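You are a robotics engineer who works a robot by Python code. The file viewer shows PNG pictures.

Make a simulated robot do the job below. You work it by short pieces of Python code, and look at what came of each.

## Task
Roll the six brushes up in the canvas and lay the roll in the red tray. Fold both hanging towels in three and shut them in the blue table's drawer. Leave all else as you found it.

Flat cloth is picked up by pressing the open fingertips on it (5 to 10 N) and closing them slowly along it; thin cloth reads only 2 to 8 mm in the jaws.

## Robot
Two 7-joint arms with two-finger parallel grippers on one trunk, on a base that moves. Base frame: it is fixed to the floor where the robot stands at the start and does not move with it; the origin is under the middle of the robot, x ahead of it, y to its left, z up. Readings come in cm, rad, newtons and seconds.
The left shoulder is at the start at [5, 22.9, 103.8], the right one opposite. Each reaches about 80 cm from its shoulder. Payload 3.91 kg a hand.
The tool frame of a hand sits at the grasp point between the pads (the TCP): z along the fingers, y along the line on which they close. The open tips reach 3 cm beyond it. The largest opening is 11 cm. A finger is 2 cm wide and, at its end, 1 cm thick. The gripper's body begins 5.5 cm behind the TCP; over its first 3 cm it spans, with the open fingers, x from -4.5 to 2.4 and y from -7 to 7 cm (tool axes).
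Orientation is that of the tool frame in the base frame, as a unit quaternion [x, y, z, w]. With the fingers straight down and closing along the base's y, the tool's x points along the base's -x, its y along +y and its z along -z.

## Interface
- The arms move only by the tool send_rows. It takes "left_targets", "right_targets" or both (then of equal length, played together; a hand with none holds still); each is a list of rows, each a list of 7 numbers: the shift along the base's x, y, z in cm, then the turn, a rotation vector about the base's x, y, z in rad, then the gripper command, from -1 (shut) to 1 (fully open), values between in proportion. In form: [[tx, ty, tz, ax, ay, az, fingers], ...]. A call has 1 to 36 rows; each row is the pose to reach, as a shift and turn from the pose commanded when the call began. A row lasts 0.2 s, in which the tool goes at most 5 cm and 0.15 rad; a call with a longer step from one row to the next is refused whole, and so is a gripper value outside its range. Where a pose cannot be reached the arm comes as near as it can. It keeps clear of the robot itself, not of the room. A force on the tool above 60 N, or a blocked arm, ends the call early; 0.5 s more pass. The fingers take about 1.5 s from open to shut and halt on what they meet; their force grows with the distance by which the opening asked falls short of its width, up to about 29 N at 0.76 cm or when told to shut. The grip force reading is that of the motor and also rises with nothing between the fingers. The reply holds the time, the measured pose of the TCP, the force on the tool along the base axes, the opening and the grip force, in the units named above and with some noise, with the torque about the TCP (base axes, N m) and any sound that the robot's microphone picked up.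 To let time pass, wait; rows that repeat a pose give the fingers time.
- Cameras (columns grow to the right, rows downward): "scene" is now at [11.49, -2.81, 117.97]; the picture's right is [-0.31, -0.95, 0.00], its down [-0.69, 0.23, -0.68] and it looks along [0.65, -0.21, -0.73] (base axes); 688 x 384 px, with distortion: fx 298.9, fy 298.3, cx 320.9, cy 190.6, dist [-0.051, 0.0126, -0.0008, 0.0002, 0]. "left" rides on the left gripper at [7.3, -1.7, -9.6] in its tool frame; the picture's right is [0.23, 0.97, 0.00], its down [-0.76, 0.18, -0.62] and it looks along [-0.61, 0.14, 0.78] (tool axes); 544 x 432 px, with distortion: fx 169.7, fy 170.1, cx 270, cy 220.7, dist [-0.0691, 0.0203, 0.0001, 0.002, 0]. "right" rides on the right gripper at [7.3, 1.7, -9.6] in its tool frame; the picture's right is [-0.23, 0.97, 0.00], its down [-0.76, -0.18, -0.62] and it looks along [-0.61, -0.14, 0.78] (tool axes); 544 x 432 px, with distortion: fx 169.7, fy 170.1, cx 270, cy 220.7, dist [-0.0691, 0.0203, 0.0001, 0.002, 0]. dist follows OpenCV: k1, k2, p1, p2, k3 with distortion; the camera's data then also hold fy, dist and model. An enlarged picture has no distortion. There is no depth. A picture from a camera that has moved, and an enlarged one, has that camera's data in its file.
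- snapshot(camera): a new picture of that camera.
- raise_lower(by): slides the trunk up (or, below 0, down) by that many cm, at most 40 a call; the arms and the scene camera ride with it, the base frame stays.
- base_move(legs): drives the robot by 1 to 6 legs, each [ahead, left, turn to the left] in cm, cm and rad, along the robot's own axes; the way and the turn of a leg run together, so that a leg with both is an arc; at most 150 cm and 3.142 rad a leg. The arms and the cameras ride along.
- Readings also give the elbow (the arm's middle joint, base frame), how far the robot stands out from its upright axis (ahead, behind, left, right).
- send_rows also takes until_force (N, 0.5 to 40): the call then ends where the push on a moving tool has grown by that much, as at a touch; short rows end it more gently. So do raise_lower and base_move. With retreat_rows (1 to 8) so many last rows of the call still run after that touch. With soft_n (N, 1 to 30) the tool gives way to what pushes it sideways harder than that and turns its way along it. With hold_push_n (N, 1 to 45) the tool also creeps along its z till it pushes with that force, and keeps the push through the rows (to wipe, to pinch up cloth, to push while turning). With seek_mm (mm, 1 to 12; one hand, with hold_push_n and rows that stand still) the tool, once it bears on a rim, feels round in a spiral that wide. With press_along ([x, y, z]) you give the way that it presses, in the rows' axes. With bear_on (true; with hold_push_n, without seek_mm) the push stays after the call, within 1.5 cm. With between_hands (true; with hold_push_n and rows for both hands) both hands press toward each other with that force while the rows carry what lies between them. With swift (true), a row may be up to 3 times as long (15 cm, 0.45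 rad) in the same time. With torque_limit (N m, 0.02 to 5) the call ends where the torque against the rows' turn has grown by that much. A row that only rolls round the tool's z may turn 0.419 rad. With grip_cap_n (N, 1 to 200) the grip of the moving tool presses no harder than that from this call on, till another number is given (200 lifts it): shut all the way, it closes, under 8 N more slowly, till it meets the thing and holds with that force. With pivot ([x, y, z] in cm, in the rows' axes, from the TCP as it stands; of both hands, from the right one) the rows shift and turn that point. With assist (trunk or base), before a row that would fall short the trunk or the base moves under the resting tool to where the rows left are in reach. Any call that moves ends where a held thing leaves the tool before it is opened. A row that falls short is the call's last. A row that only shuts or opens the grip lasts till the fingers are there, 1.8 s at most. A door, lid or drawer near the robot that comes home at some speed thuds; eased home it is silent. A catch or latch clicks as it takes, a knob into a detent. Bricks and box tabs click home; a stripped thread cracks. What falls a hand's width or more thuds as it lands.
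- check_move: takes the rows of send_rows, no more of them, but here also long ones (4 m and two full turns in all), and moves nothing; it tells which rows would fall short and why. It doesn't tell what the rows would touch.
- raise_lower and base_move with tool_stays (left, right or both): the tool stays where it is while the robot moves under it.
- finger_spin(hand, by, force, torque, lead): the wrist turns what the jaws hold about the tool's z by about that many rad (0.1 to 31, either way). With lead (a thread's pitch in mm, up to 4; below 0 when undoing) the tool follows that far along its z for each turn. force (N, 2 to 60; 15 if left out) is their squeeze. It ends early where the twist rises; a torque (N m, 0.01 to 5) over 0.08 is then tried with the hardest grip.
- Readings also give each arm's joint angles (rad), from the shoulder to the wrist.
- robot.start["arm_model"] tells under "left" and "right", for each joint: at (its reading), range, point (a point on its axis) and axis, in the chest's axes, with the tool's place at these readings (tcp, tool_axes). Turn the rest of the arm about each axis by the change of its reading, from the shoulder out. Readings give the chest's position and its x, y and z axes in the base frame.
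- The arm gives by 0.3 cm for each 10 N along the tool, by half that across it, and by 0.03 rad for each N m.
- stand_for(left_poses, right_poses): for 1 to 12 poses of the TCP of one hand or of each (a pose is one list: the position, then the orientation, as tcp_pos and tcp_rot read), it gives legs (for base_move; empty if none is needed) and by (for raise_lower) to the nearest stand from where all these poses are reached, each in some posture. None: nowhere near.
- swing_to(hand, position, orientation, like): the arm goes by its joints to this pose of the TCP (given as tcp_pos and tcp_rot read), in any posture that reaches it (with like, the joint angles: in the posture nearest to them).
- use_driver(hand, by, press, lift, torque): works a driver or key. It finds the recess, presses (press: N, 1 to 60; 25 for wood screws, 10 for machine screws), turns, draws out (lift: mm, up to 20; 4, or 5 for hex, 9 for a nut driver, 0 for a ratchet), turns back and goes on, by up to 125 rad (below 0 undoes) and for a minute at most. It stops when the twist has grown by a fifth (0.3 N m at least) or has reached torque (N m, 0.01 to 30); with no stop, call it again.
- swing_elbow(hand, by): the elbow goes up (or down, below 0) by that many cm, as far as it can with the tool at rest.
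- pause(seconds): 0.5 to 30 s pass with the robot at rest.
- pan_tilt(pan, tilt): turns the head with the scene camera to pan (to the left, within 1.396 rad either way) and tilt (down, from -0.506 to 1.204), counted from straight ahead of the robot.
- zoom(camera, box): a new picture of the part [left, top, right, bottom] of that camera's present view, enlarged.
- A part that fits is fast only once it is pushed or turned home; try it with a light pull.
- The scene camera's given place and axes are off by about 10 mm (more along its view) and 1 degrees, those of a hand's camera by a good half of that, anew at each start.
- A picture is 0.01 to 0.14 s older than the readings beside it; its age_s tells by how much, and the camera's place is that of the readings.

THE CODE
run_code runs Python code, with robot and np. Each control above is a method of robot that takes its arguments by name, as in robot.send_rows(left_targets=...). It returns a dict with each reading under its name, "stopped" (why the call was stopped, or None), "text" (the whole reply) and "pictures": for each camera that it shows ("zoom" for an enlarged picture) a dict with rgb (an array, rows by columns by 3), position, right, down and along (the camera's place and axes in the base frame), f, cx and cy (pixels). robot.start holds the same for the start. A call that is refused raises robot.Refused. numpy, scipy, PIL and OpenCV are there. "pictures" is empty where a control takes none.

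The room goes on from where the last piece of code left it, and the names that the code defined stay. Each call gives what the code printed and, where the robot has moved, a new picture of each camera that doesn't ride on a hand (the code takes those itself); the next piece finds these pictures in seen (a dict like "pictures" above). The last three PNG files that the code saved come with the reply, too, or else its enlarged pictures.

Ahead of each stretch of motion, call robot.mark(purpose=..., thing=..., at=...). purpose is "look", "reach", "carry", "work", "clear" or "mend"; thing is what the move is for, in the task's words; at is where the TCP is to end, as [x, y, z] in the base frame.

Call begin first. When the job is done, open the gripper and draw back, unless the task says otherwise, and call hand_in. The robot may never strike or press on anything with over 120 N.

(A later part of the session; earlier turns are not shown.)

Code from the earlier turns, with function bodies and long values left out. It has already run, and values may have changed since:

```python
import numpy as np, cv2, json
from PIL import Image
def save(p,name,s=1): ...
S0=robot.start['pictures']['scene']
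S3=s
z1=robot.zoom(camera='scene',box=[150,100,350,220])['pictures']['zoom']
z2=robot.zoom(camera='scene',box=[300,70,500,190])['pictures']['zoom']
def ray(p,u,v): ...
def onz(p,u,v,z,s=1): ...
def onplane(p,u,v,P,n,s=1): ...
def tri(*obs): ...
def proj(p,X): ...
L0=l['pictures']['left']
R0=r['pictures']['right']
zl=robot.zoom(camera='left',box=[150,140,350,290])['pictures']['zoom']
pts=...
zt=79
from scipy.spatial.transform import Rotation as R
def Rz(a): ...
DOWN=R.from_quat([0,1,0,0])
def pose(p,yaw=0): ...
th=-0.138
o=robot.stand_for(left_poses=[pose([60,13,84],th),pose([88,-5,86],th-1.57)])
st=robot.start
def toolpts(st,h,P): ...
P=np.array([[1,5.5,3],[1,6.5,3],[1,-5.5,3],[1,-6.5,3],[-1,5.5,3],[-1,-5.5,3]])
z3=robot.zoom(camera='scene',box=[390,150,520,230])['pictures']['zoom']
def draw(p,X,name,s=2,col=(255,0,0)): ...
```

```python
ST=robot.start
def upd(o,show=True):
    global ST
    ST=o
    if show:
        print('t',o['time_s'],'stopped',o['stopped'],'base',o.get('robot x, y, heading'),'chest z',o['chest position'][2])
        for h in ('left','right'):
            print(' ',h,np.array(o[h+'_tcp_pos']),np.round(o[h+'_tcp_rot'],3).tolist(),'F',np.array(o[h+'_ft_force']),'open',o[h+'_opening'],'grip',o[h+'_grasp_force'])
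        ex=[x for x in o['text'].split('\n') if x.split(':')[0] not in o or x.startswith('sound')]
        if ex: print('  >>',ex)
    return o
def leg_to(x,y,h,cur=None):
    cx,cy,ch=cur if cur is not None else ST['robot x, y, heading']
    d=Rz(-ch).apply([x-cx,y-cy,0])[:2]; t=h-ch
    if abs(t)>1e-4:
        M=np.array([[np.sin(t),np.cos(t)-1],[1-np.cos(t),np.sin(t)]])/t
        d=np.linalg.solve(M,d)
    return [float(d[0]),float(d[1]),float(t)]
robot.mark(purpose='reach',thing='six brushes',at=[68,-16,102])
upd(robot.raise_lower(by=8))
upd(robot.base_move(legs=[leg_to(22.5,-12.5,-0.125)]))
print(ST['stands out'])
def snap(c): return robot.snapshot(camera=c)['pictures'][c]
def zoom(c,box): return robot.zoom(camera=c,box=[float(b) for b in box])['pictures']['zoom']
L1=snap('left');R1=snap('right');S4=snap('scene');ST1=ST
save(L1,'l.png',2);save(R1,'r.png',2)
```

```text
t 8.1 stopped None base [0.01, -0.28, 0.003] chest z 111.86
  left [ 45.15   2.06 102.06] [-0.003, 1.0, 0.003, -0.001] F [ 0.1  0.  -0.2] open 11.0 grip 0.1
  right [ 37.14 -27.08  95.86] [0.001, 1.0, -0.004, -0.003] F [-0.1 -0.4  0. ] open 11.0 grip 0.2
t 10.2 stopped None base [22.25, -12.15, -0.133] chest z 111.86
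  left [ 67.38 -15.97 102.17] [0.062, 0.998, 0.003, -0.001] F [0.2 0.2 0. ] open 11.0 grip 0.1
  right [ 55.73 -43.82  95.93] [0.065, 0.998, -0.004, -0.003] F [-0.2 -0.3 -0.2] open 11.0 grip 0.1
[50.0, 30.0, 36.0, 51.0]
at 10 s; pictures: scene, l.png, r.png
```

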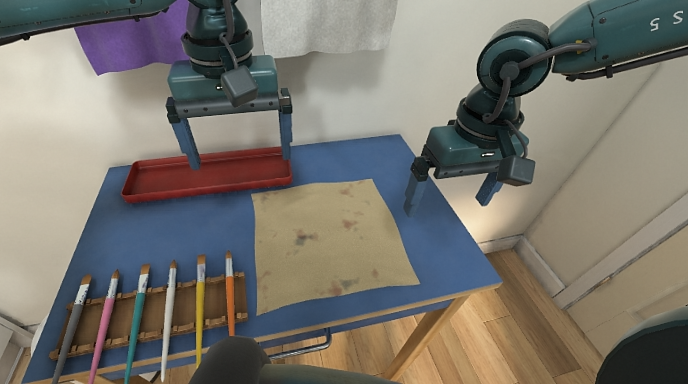

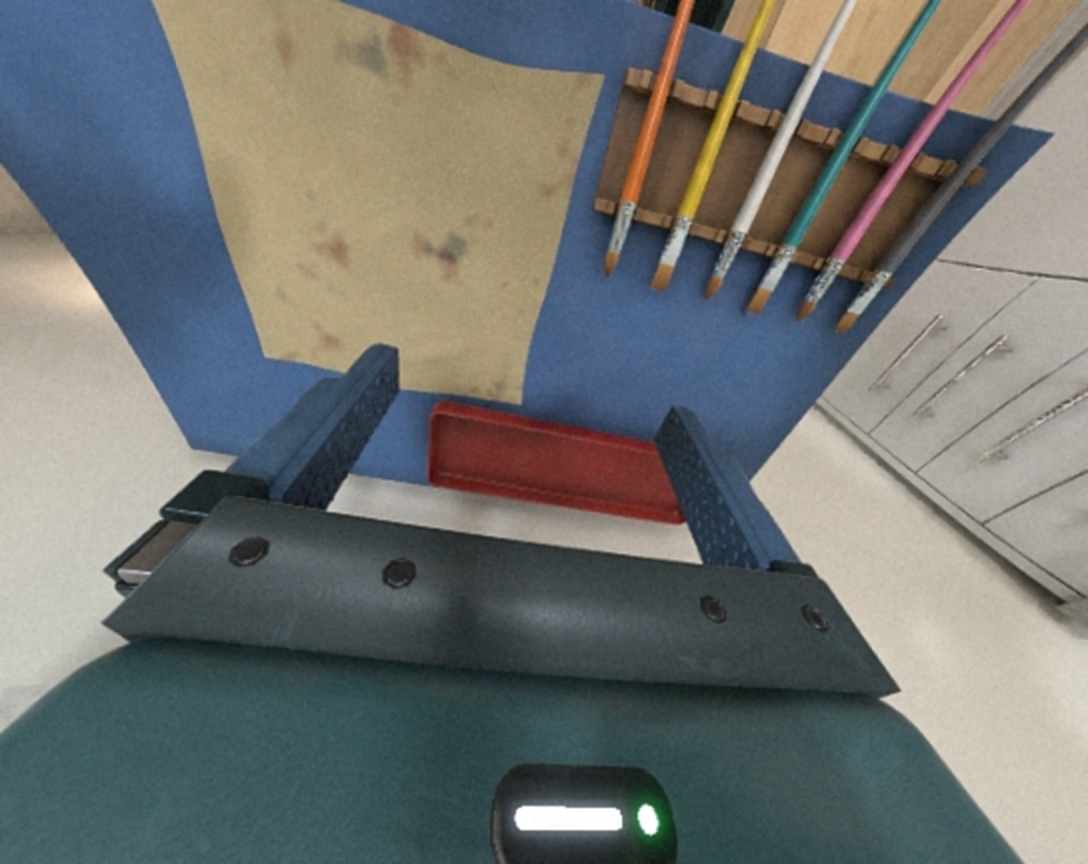

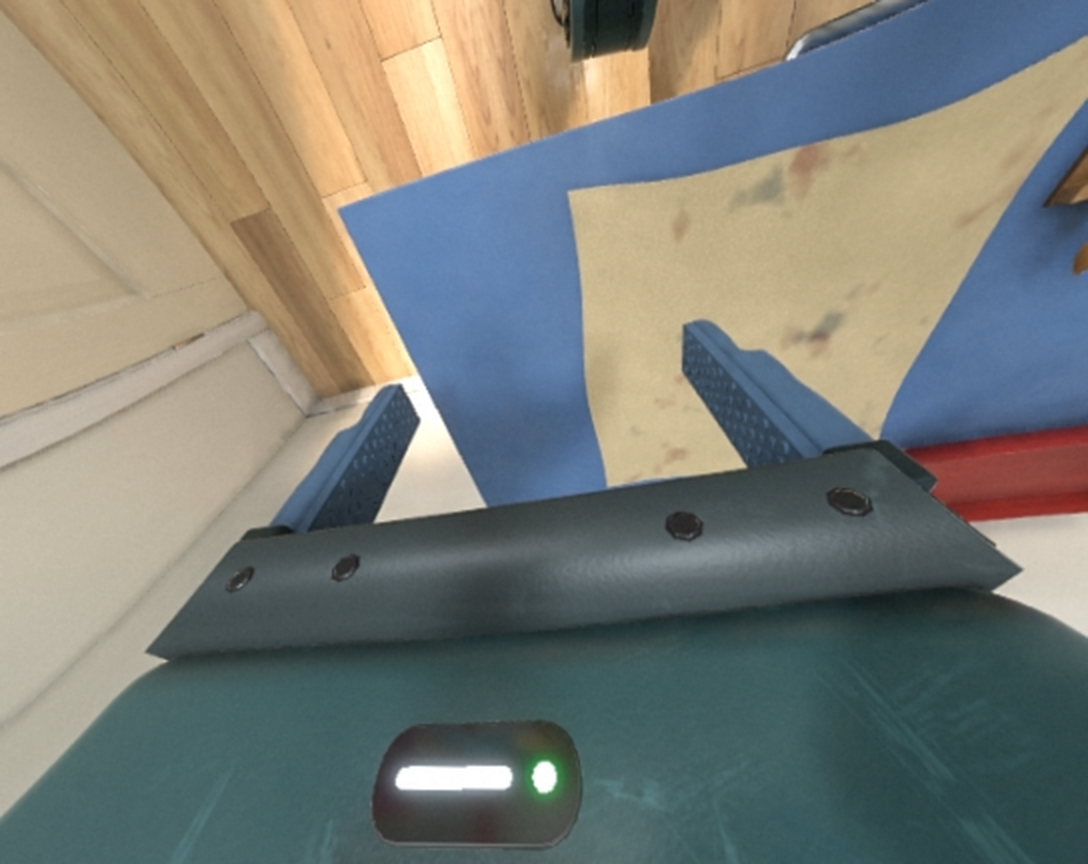

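```python
za=zoom('scene',[20,235,280,384]); save(za,'za.png',2)
zb=zoom('scene',[230,120,520,330]); save(zb,'zb.png',2)
zc=zoom('left',[280,0,544,200]); save(zc,'zc.png',2)
```

```text
at 10 s; pictures: za.png, zb.png, zc.png
```

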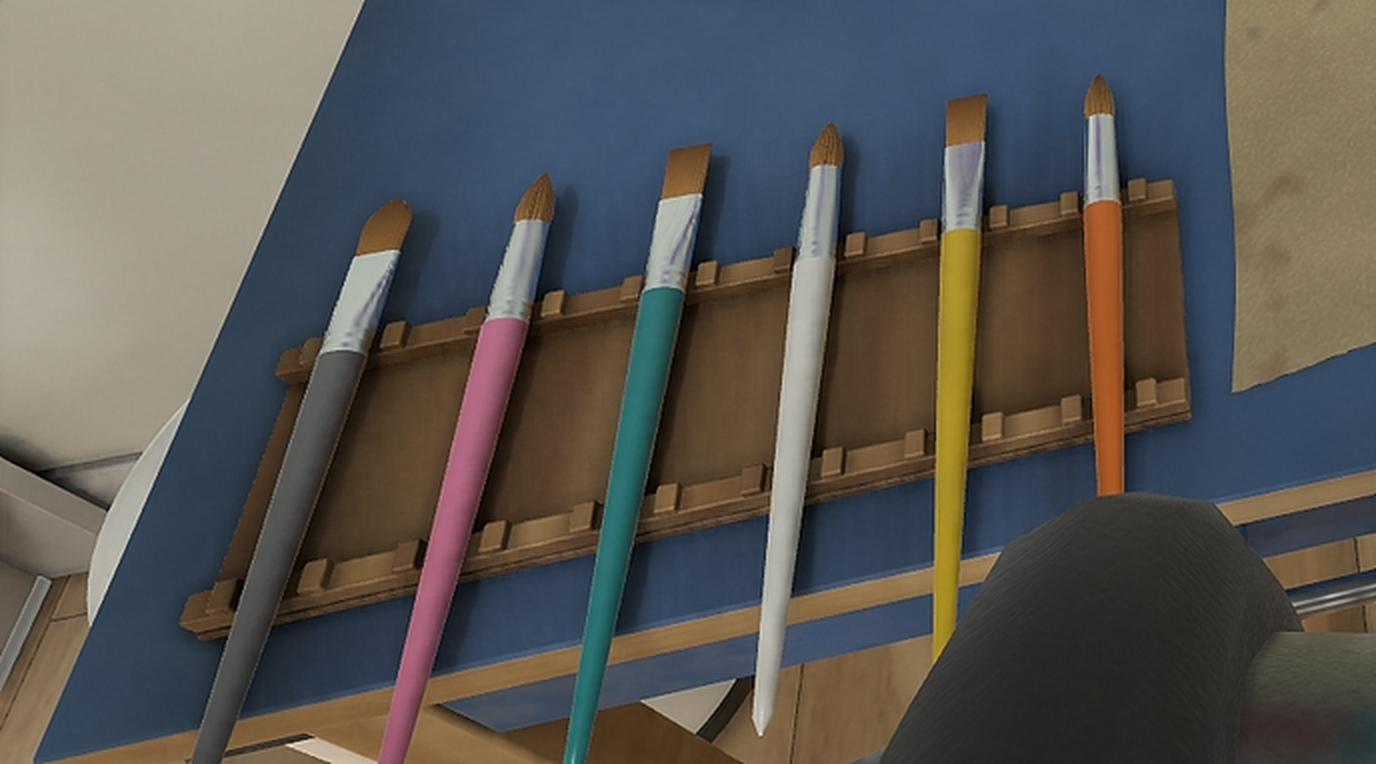

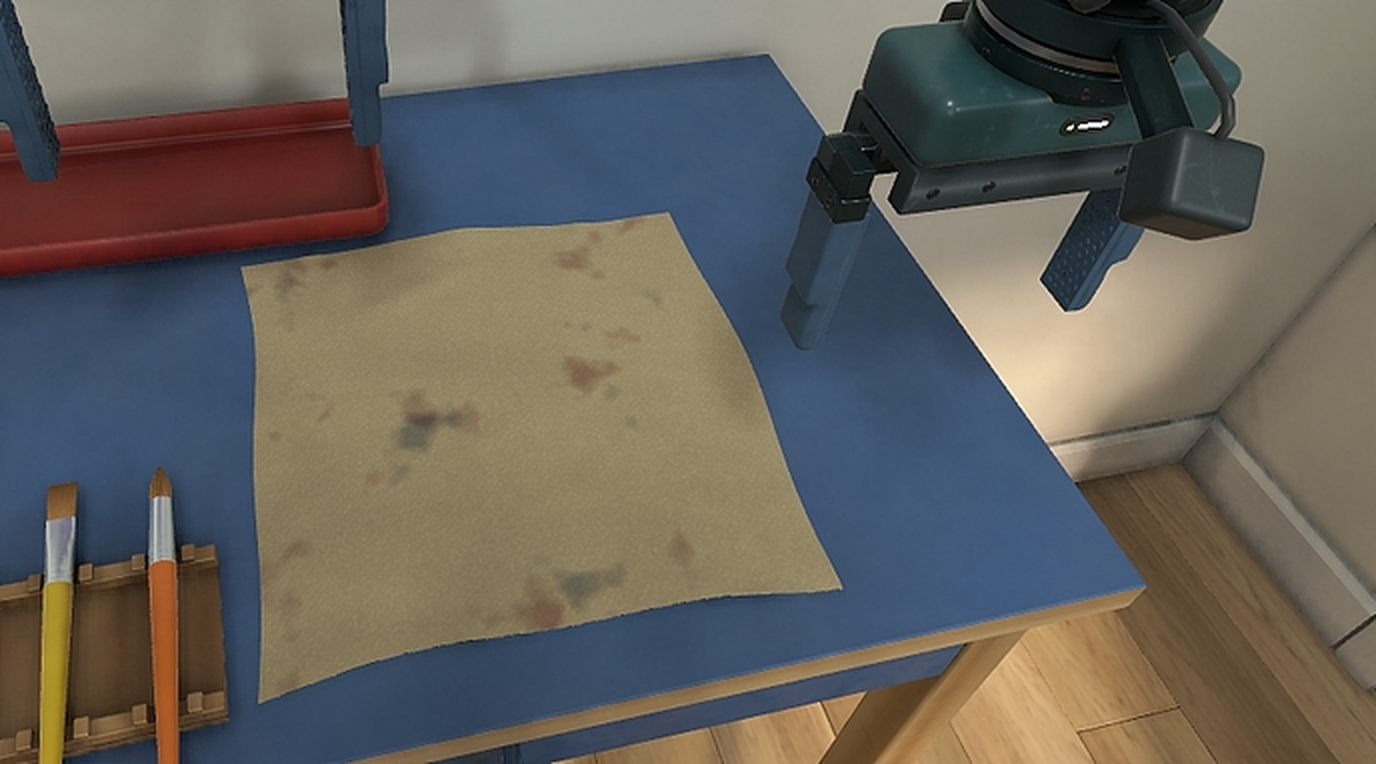

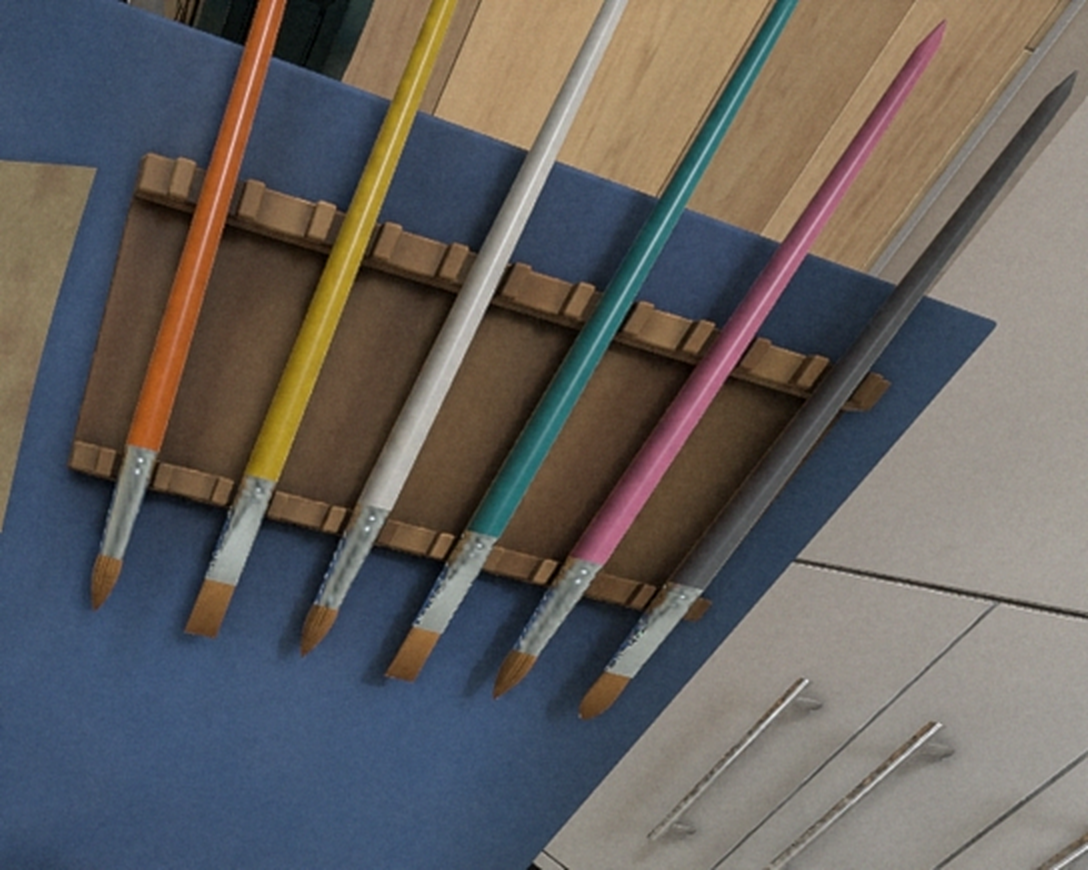

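```python
zd=zoom('scene',[95,120,315,230]); save(zd,'zd.png',2)
ze=zoom('left',[80,130,400,290]); save(ze,'ze.png',2)
zf=zoom('right',[150,70,390,240]); save(zf,'zf.png',2)
```

```text
at 10 s; pictures: zd.png, ze.png, zf.png
```

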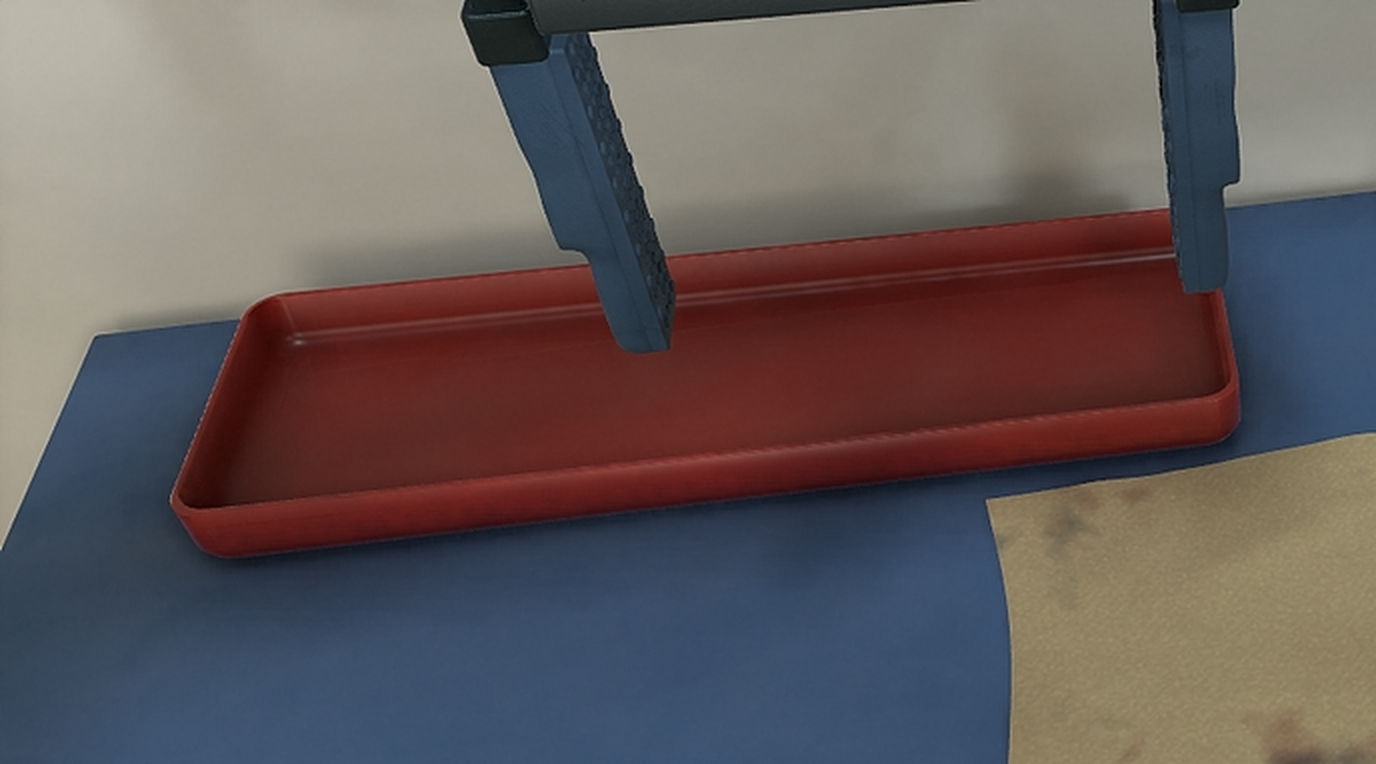

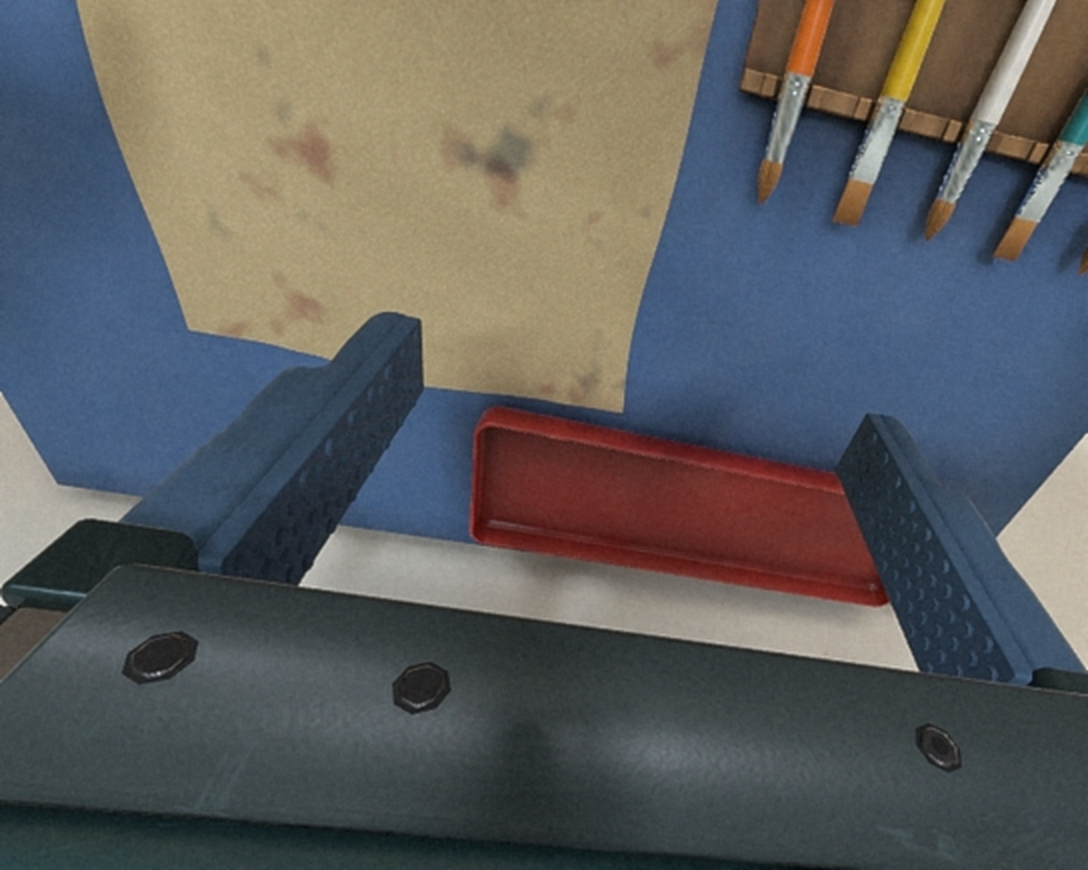

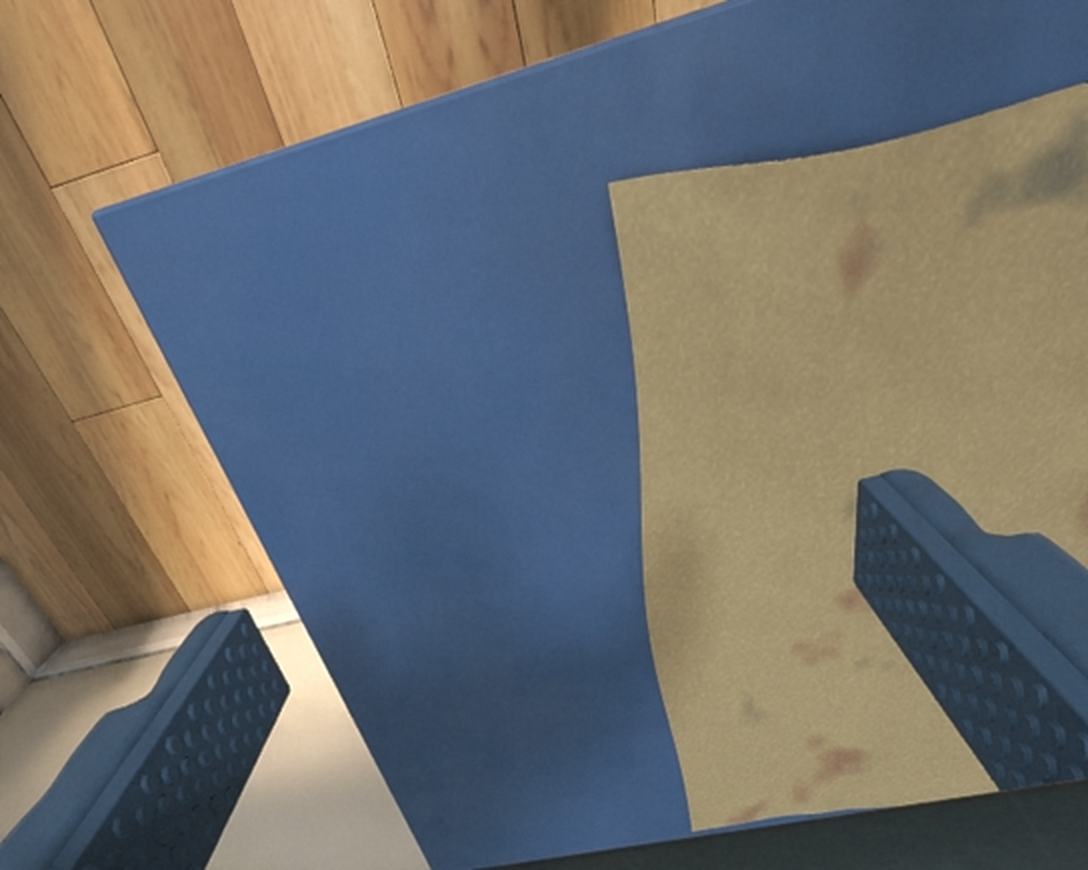

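```python
from scipy.optimize import least_squares
CAL={c:np.zeros(6) for c in ('scene','left','right')}
def corr(p,c,cal=None):
    k=(cal or CAL)[c]
    M=np.stack([p['right'],p['down'],p['along']],1); U,_,V=np.linalg.svd(M); M=U@V
    q=dict(p); q['position']=np.array(p['position'])+M@k[:3]
    M2=M@R.from_rotvec(k[3:]).as_matrix(); q['right'],q['down'],q['along']=M2.T
    return q
obs=[]
def add(p,c,s,d,stand=1):
    for n,(u,v) in d.items(): obs.append((p,c,n,(u+.5)/s-.5,(v+.5)/s-.5,stand))
add(z1,'scene',2,{k:v[1] for k,v in pts.items() if k!='corner_top'},0); add(z1,'scene',2,{'FL':(112,561),'cNL':(1201,438),'cFL':(1145,15)},0)
add(zl,'left',2,{k:v[0] for k,v in pts.items() if k!='corner_top'},0); add(zl,'left',2,{'ye_h':(314,654)},0)
add(z2,'scene',2,{'cFL':(189,209),'cFR':(829,198),'cNL':(245,630),'BR':(990,37),'or_h':(103,372),'or_t':(151,758)},0)
add(za,'scene',2,{'or_h':(1099,73),'ye_h':(967,96),'wh_h':(832,122),'te_h':(690,146),'pi_h':(546,172),'gr_h':(398,199),'wh_t':(760,736),'cNL':(1233,392),'FL':(33,762)})
add(zb,'scene',2,{'cFL':(241,267),'cFR':(668,212),'cNL':(259,703),'cNR':(842,590),'BR':(768,54),'FR':(1144,586),'or_h':(160,466)})
add(zd,'scene',2,{'BL':(94,336),'cFL':(986,499)})
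add(zc,'left',2,{'or_h':(95,610),'ye_h':(200,636),'wh_h':(304,656),'te_h':(400,679),'pi_h':(495,698),'gr_h':(586,718),'pi_t':(945,19),'gr_t':(1076,71),'FL':(997,323),'cNL':(96,168)})
add(ze,'left',2,{'cFR':(189,329),'cFL':(623,412),'BR':(57,484)})
add(zf,'right',2,{'FR':(92,213),'cNR':(609,183),'cFR':(692,831)})
add(R0,'right',2,{'FR':(250,512)},0)
# finger tips
fix={}
for h in ('left','right'):
    for st_,tag in ((robot.start,'0'),(ST1,'1')):
        for n,P_ in {'a':[1,5.5,3],'b':[1,-5.5,3],'c':[-1,5.5,3],'d':[-1,-5.5,3]}.items(): fix[h[0]+n+tag]=toolpts(st_,h,P_)
add(zd,'scene',2,{'la1':(670,349),'lb1':(1184,292)})
add(zb,'scene',2,{'rb1':(1066,311),'rd1':(1040,279)})
add(ze,'left',2,{'lb1':(420,319),'ld1':(424,388),'la1':(866,414),'lc1':(835,467)})
add(zf,'right',2,{'rb1':(246,609),'rd1':(291,690),'ra1':(858,479),'rc1':(853,581)})
names=sorted({o[2] for o in obs if o[2] not in fix})
X0=[]
for n in names:
    o=[o for o in obs if o[2]==n][0]; X0.append(onz(o[0],o[3],o[4],80))
def res(x,full=False):
    cal={c:x[6*i:6*i+6] for i,c in enumerate(('scene','left','right'))}
    zt=x[18]; od=x[19:22]; ho={'l':x[22:25],'r':x[25:28]}; X=dict(zip(names,x[28:].reshape(-1,3))); out=[]
    for p,c,n,u,v,stand in obs:
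        q=corr(p,c,cal)
        if c!='scene': q['position']=q['position']+ho[c[0]]
        Pw=fix[n]+ho[n[0]] if n in fix else X[n]
        if stand==0: Pw=Rz(od[2]).apply(Pw)+[od[0],od[1],0]
        e=(proj(q,Pw)[0]-[u,v])/p['f']/0.002
        out+=list(e*(0.5 if n in fix else 1))
    m=len(out)
    out+=list(cal['scene'][:3]/0.8)+list(cal['scene'][3:]/0.012)
    for c in('left','right'): out+=list(cal[c][:3]/0.4)+list(cal[c][3:]/0.008)+list(ho[c[0]]/0.25)
    out+=list(od/[.5,.5,.005])
    for n in('FL','FR','BL','BR'): out.append((X[n][2]-zt)/.05)
    for n in('cNL','cNR','cFL','cFR'): out.append((X[n][2]-zt-.2)/.15)
    if full: return cal,zt,od,ho,X,np.array(out[:m]).reshape(-1,2)
    return np.array(out)
x0=np.r_[np.zeros(18),80,np.zeros(9),np.ravel(X0)]
sol=least_squares(res,x0,loss='soft_l1')
cal,zt,od,ho,X,e=res(sol.x,True)
with np.printoptions(precision=3): print(cal,zt,od,ho)
for n in names: print(n,X[n])
print([(o[1],o[2],ee) for o,ee in zip(obs,e) if np.linalg.norm(ee)>1.5], np.sqrt((e**2).mean()))
```

```text
{'scene': array([-0.135,  0.357,  0.284,  0.009,  0.017, -0.019]), 'left': array([ 0.23 , -0.163,  0.667, -0.004, -0.005, -0.001]), 'right': array([-0.103,  0.52 ,  1.02 , -0.008,  0.012, -0.004])} 79.18683532856846 [ 0.319 -0.271  0.001] {'l': array([ 0.072, -0.156,  0.143]), 'r': array([-0.048,  0.161, -0.088])}
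BL [99.49 14.07 79.19]
BR [ 91.5  -59.23  79.19]
FL [54.5  19.05 79.19]
FR [ 46.47 -54.3   79.19]
cFL [ 80.57 -16.67  79.36]
cFR [ 77.29 -43.8   79.32]
cNL [ 54.2  -13.03  79.37]
cNR [ 50.88 -40.13  79.37]
gr_h [68.42 12.17 81.24]
gr_t [49.87 13.84 80.89]
or_h [ 66.29 -10.6   81.24]
or_t [47.62 -8.8  80.92]
pi_h [68.01  7.64 81.22]
pi_t [49.41  9.32 80.83]
te_h [67.66  3.11 81.19]
te_t [48.93  4.76 80.94]
wh_h [67.15 -1.45 81.23]
wh_t [48.47  0.26 80.94]
ye_h [66.83 -6.03 81.18]
ye_t [48.11 -4.31 80.85]
[('left', 'la1', array([ 0.27, -2.01]))] 0.4017180602790318
at 10 s; pictures: none, as the robot has not moved
```

```python
CAL=cal; HO=ho; ZT=79.2
TH=-0.109; O=np.array([50.49,-17.63,0])
def T2W(p): return O+Rz(TH).apply(np.array(p,float))
def W2T(p): return Rz(-TH).apply(np.array(p,float)-O)
def C(p,c):
    q=corr(p,c)
    if c!='scene': q['position']=q['position']+HO[c[0]]
    return q
for n in names: print(n,W2T(X[n]))
zdc=C(zd,'scene'); zec=C(ze,'left')
print('tray base',[W2T(onz(zdc,u,v,ZT,2)) for u,v in [(230,557),(1215,445)]])
print('tray rim',W2T(tri((zdc,1237,385,2),(zec,478,428,2))[0]),W2T(tri((zdc,255,302,2),(zec,884,603,2))[0]))
for h in (2.5,3): print('rim',h,[W2T(onz(zdc,u,v,ZT+h,2)) for u,v in [(200,510),(1210,397),(285,293),(1160,210),(200,425),(1228,310)]])
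print('robot',W2T([22.25,-12.15,0]))
robot.mark(purpose='look',thing='hanging towels',at=ST['left_tcp_pos'])
upd(robot.pan_tilt(pan=0.0,tilt=0.3),False)
S5=snap('scene'); save(S5,'a.png',2)
```

```text
BL [45.26 36.85 79.19]
BR [ 45.29 -36.9   79.19]
FL [-0.   36.9  79.19]
FR [ -0.01 -36.89  79.19]
cFL [29.8   4.23 79.36]
cFR [ 29.49 -23.1   79.32]
cNL [ 3.18  4.98 79.37]
cNR [  2.84 -22.32  79.37]
gr_h [14.58 31.57 81.24]
gr_t [-4.04 31.22 80.89]
or_h [14.94  8.71 81.24]
or_t [-3.81  8.47 80.92]
pi_h [14.67 27.03 81.22]
pi_t [-4.   26.67 80.83]
te_h [14.81 22.48 81.19]
te_t [-3.99 22.08 80.94]
wh_h [14.8  17.9  81.23]
wh_t [-3.95 17.57 80.94]
ye_h [14.98 13.31 81.18]
ye_t [-3.81 12.99 80.85]
tray base [array([32.16, 29.34, 79.2 ]), array([31.15, -4.08, 79.2 ])]
tray rim [31.63 -5.04 81.55] [43.3  29.92 81.27]
rim 2.5 [array([31.94, 29.19, 81.7 ]), array([31.05, -4.01, 81.7 ]), array([43.21, 28.76, 81.7 ]), array([42.3 , -3.62, 81.7 ]), array([36.25, 30.14, 81.7 ]), array([35.68, -5.35, 81.7 ])]
rim 3 [array([31.39, 28.87, 82.2 ]), array([30.5 , -3.96, 82.2 ]), array([42.53, 28.44, 82.2 ]), array([41.63, -3.57, 82.2 ]), array([35.64, 29.8 , 82.2 ]), array([35.09, -5.29, 82.2 ])]
robot [-28.67   2.38   0.  ]
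at 12 s; pictures: scene, a.png
```

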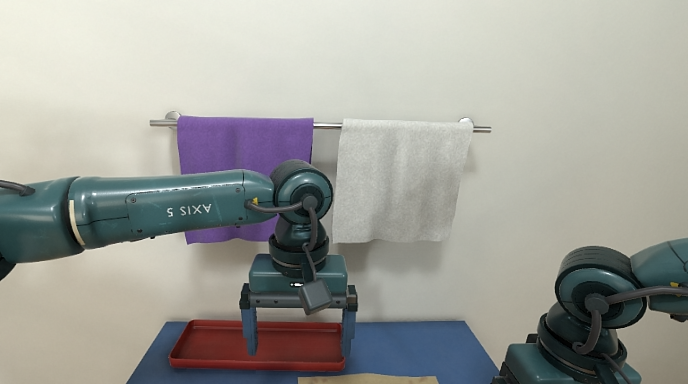

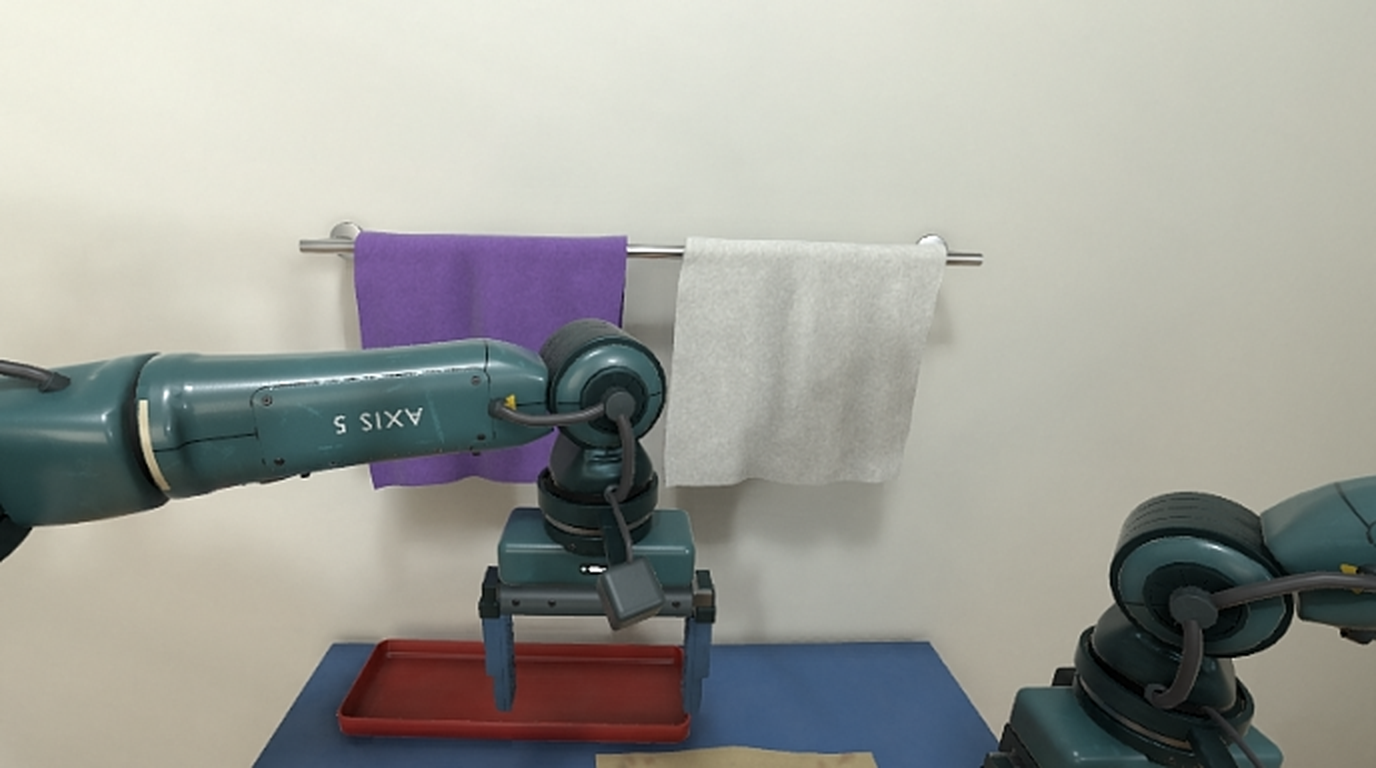

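```python
S5c=C(S5,'scene');S4c=C(S4,'scene')
print(S5c['position'],S4c['position'])
U=Rz(TH).apply([1,0,0]);V=Rz(TH).apply([0,1,0])
def onu(p,a,b,u,s=1): return W2T(onplane(p,a,b,T2W([u,0,0]),U,s))
print('tri', W2T(tri((S5c,375,488,2),(S4c,97,74,1))[0]), W2T(tri((S5c,893,483,2),(S4c,388,49,1))[0]), W2T(tri((S5c,666,486,2),(S4c,264,56,1))[0]))
for u in (38,40,42):
    print(u,[onu(S5c,a,b,u,2)[1:] for a,b in [(300,246),(983,260),(356,232),(627,236),(375,488),(686,238),(946,244),(666,486),(893,483)]])
print('wall foot',[W2T(onz(C(S3,'scene'),a,b,0)) for a,b in [(300,238),(550,222),(330,236)]])
zt1=zoom('scene',[140,95,330,260]);zt2=zoom('scene',[310,95,500,260]);save(zt1,'a.png',2);save(zt2,'b.png',2)
```

```text
[ 36.18 -13.89 130.85] [ 33.91 -15.4  125.76]
tri [ 35.72  24.83 105.08] [ 37.31 -24.93 105.25] [ 32.63  -1.85 107.13]
38 [array([ 29.89, 126.86]), array([-30.16, 126.89]), array([ 24.91, 128.1 ]), array([  1.76, 128.13]), array([ 25.81, 103.93]), array([ -3.33, 128.07]), array([-26.48, 128.18]), array([ -2.41, 104.47]), array([-25.04, 104.86])]
40 [array([ 30.94, 126.71]), array([-31.39, 126.74]), array([ 25.77, 127.99]), array([  1.74, 128.03]), array([ 26.71, 102.91]), array([ -3.54, 127.97]), array([-27.57, 128.08]), array([ -2.59, 103.47]), array([-26.07, 103.87])]
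42 [array([ 31.99, 126.56]), array([-32.62, 126.58]), array([ 26.64, 127.89]), array([  1.73, 127.92]), array([ 27.6 , 101.89]), array([ -3.74, 127.86]), array([-28.66, 127.98]), array([ -2.76, 102.47]), array([-27.11, 102.89])]
wall foot [array([44.52, 10.97, -0.  ]), array([  44.4 , -120.54,    0.  ]), array([44.65, -3.51,  0.  ])]
at 12 s; pictures: a.png, b.png
```

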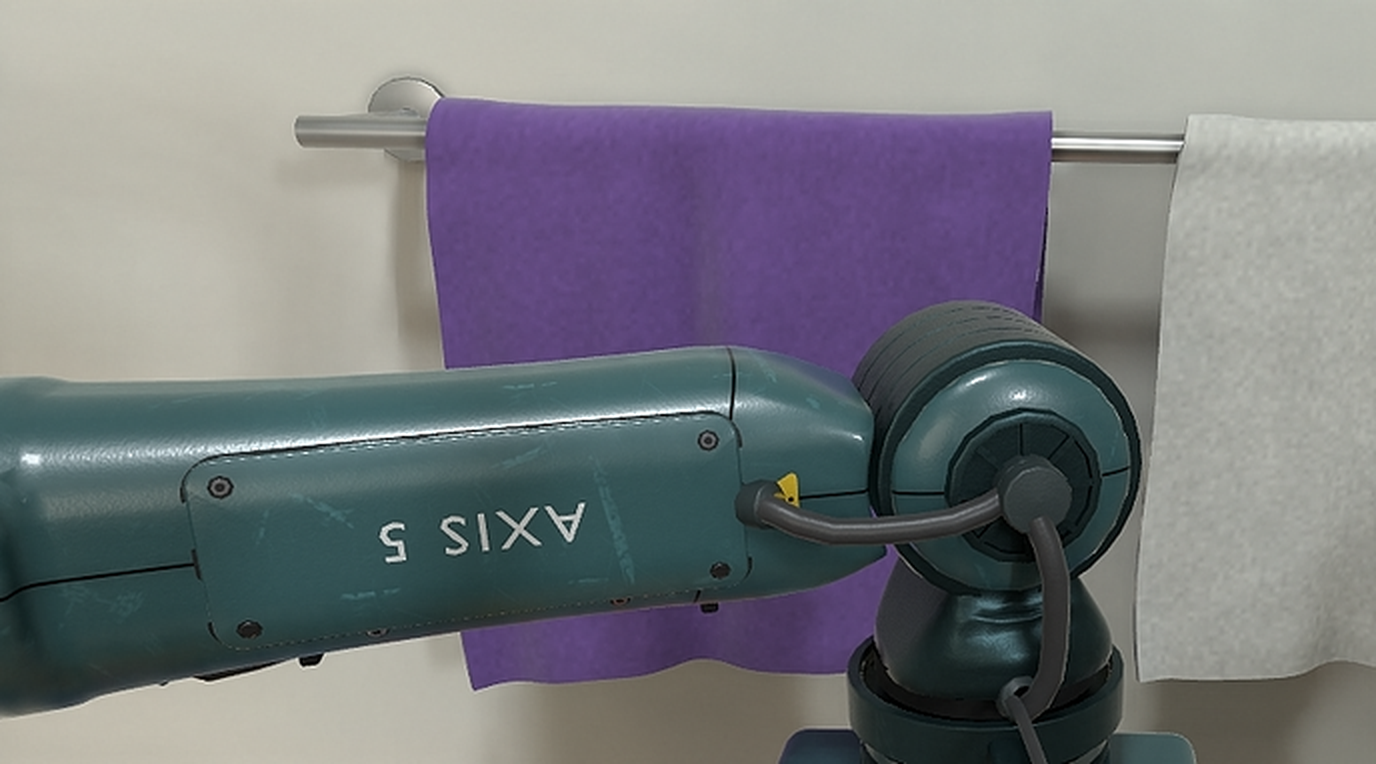

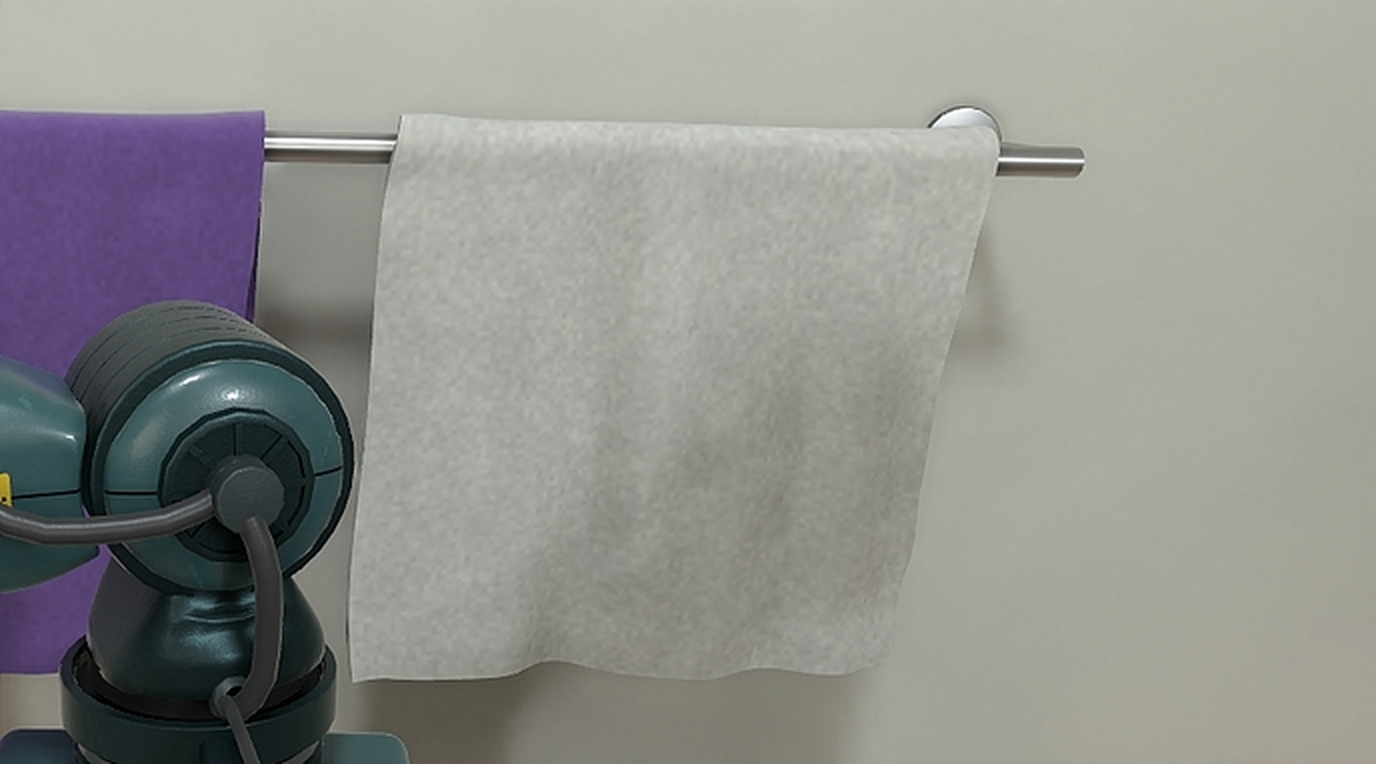

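```python
from scipy.interpolate import PchipInterpolator
def Ru(a): return R.from_rotvec(U*a)
def Rv(a): return R.from_rotvec(V*a)
def ORI(yaw=0,pitch=0,roll=0):
    # yaw about vertical (table frame); pitch>0: fingers point away from robot ; roll>0: fingers point to the left
    return Ru(roll)*Rv(-pitch)*Rz(TH+yaw)*DOWN
def G(op): return float(np.clip(op/5.5-1,-1,1))
GR={'left':11.0,'right':11.0}
def cur(h): return np.array(ST[h+'_tcp_pos']),R.from_quat(ST[h+'_tcp_rot'])
def curT(h): return W2T(cur(h)[0])
def plan(h,keys,start=None):
    # keys: (n_rows, pos(table frame) or None, rot or None, opening or None)
    p0,r0=start if start is not None else cur(h)
    t=[0];P=[np.zeros(3)];Rs=[r0];Gs=[GR[h]]
    for n,p,r,g in keys:
        t.append(t[-1]+n);P.append(P[-1] if p is None else T2W(p)-p0);Rs.append(Rs[-1] if r is None else r);Gs.append(Gs[-1] if g is None else g)
    t=np.array(t,float);N=int(t[-1]);tt=np.arange(1,N+1)
    Pt=Rz(-TH).apply(np.array(P))
    def sm(Y):
        Y=np.array(Y,float);te=np.r_[-1,t,N+1];Ye=np.concatenate([Y[:1],Y,Y[-1:]])
        return PchipInterpolator(te,Ye,axis=0)(tt)
    pos=Rz(TH).apply(sm(Pt))
    rows=[]
    for k,x in enumerate(tt):
        i=min(np.searchsorted(t,x,side='left'),len(t)-1);f=(x-t[i-1])/(t[i]-t[i-1])
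        r=R.from_rotvec((Rs[i]*Rs[i-1].inv()).as_rotvec()*f)*Rs[i-1]
        g=Gs[i-1]+(Gs[i]-Gs[i-1])*f
        rows.append([*map(float,pos[k]),*map(float,(r*r0.inv()).as_rotvec()),G(g) if g>0 else -1.0])
    return rows
def steps(rows):
    a=np.array([[0]*7]+rows);d=np.linalg.norm(np.diff(a[:,:3],axis=0),axis=1)
    rr=R.from_rotvec(a[:,3:6]);w=(rr[1:]*rr[:-1].inv()).magnitude();return round(d.max(),2),round(w.max(),3)
def mk(left=None,right=None):
    kw={}
    if left: kw['left_targets']=plan('left',left)
    if right: kw['right_targets']=plan('right',right)
    return kw
def go(left=None,right=None,show=True,**k):
    kw=mk(left,right)
    o=robot.send_rows(**kw,**k)
    for h in('left','right'):
        if h+'_targets' in kw: GR[h]=(kw[h+'_targets'][-1][6]+1)*5.5
    upd(o,False)
    if show: rep()
    return o
def rep():
    o=ST;print('t',o['time_s'],'stopped:',o['stopped'],'chest z',o['chest position'][2])
    for h in('left','right'):
        print(' ',h,'T',curT(h),'F',Rz(-TH).apply(o[h+'_ft_force']),'open',o[h+'_opening'],'grip',o[h+'_grasp_force'],'q',np.array(o[h+'_joint angles']))
    ex=[x for x in o['text'].split('\n') if x.split(':')[0] not in o]
    if ex: print('  >>',ex)
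def chk(left=None,right=None):
    kw=mk(left,right)
    for k_,v_ in kw.items(): print(k_,len(v_),steps(v_))
    print(robot.check_move(**kw)['text'])
def mark(p,t,at): robot.mark(purpose=p,thing=t,at=[float(x) for x in T2W(at)])
rep()
BY=0.017
for yw in (-np.pi/2,np.pi/2):
    chk(left=[(8,[6.3,8.6,90],ORI(BY),3),(3,[6.3,8.6,83.5],None,None),(3,[6.3,8.6,88],None,None),(12,[16,-9,88],ORI(yw),None),(3,[16,-9,83],None,None),(2,[10,-9,83],None,None)])
chk(left=[(8,[6.3,31.4,90],ORI(BY),3),(3,[6.3,31.4,83.5],None,None)])
zac=C(za,'scene');zcc=C(zc,'left')
print('rails',[W2T(tri((zac,*a,2),(zcc,*b,2))[0]) for a,b in [((1136,184),(105,457)),((1145,384),(185,168))]])
print('edge near',[W2T(onz(C(zb,'scene'),a,b,79.4,2))[:2] for a,b in [(259,703),(400,654),(550,627),(700,598),(842,590)]])
print('edge far',[W2T(onz(C(zb,'scene'),a,b,79.4,2))[:2] for a,b in [(241,267),(350,251),(460,228),(570,225),(668,212)]])
print('edge l/r',[W2T(onz(C(zb,'scene'),a,b,79.4,2))[:2] for a,b in [(256,350),(253,470),(260,600),(745,350),(790,470)]])
```

```text
t 11.6 stopped: None chest z 111.86
  left T [ 16.65   3.48 102.19] F [-0.12  0.19 -0.1 ] open 11.0 grip 0.2 q [ 1.84  0.29 -1.63  1.56 -1.31  1.6  -1.88]
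  right T [  8.09 -25.48  95.95] F [-0.19 -0.12 -0.2 ] open 11.0 grip 0.1 q [-0.52  2.38  0.36  2.15 -1.09  0.99 -2.35]
left_targets 31 (np.float64(3.0), np.float64(0.132))
left hand would fall short: row 24, 25, 26, 27, 28, 29, 30, 31 (row 24: joint 7 at its end (1 is at the shoulder); short by 0.5 cm and 0.035 rad; another posture of the arm reaches the last pose; with assist the robot looks for a place from which the rows are in reach)
left_targets 31 (np.float64(3.0), np.float64(0.129))
every row is in reach
left_targets 11 (np.float64(5.79), np.float64(0.004))
every row is in reach
rails [array([10.09,  7.45, 81.35]), array([ 3.07,  7.34, 81.49])]
edge near [array([3.14, 4.98]), array([ 4.03, -1.33]), array([ 3.86, -8.26]), array([  3.78, -15.54]), array([  2.77, -22.33])]
edge far [array([29.79,  4.25]), array([29.88, -2.39]), array([30.59, -9.47]), array([ 29.51, -16.41]), array([ 29.47, -23.  ])]
edge l/r [array([23.06,  3.79]), array([15.11,  4.47]), array([7.91, 4.61]), array([ 17.57, -23.47]), array([  9.52, -22.67])]
at 12 s; pictures: scene
```

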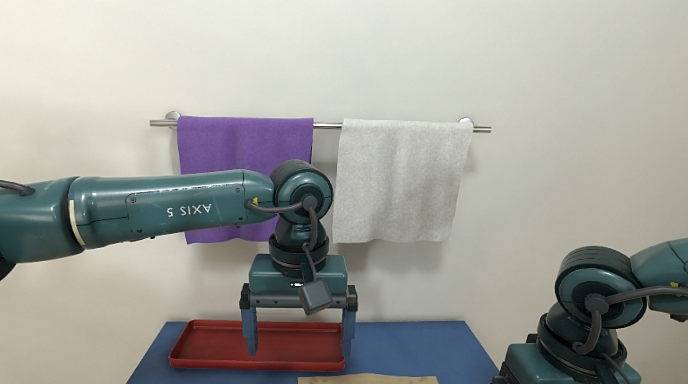

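```python
BR={}
for n in('or','ye','wh','te','pi','gr'):
    a,b=W2T(X[n+'_t']),W2T(X[n+'_h']);f=(6.4-a[0])/(b[0]-a[0]);BR[n]=a+f*(b-a)
print(BR)
HL=Rz(-TH).apply(HO['l']);HR=Rz(-TH).apply(HO['r'])
def pickpos(n): return BR[n]-HL+[0,0,3-0.55]
p=pickpos('or')
mark('reach','orange brush',p)
upd(robot.pan_tilt(pan=-0.1,tilt=0.9),False)
go(left=[(7,p+[0.5,0,6],ORI(BY),3.2),(4,p,None,None)],right=[(7,[7,-35,96],None,None),(4,None,None,None)])
Lp=snap('left');save(zoom('left',[170,100,370,260]),'l.png',2)
```

```text
{'or': array([ 6.4 ,  8.6 , 81.09]), 'ye': array([ 6.4 , 13.16, 81.03]), 'wh': array([ 6.4 , 17.75, 81.1 ]), 'te': array([ 6.4 , 22.3 , 81.08]), 'pi': array([ 6.4 , 26.87, 81.05]), 'gr': array([ 6.4 , 31.42, 81.09])}
t 15.5 stopped: None chest z 111.75
  left T [ 6.33  8.71 83.39] F [0.09 0.11 0.2 ] open 3.25 grip 0.0 q [ 1.57  0.49 -1.89  2.06 -1.73  1.29 -1.51]
  right T [  7.01 -34.98  95.95] F [-0.11  0.09 -0.3 ] open 11.0 grip 0.0 q [-0.31  2.1   0.14  2.08 -1.21  1.17 -2.58]
at 15 s; pictures: scene, l.png
```

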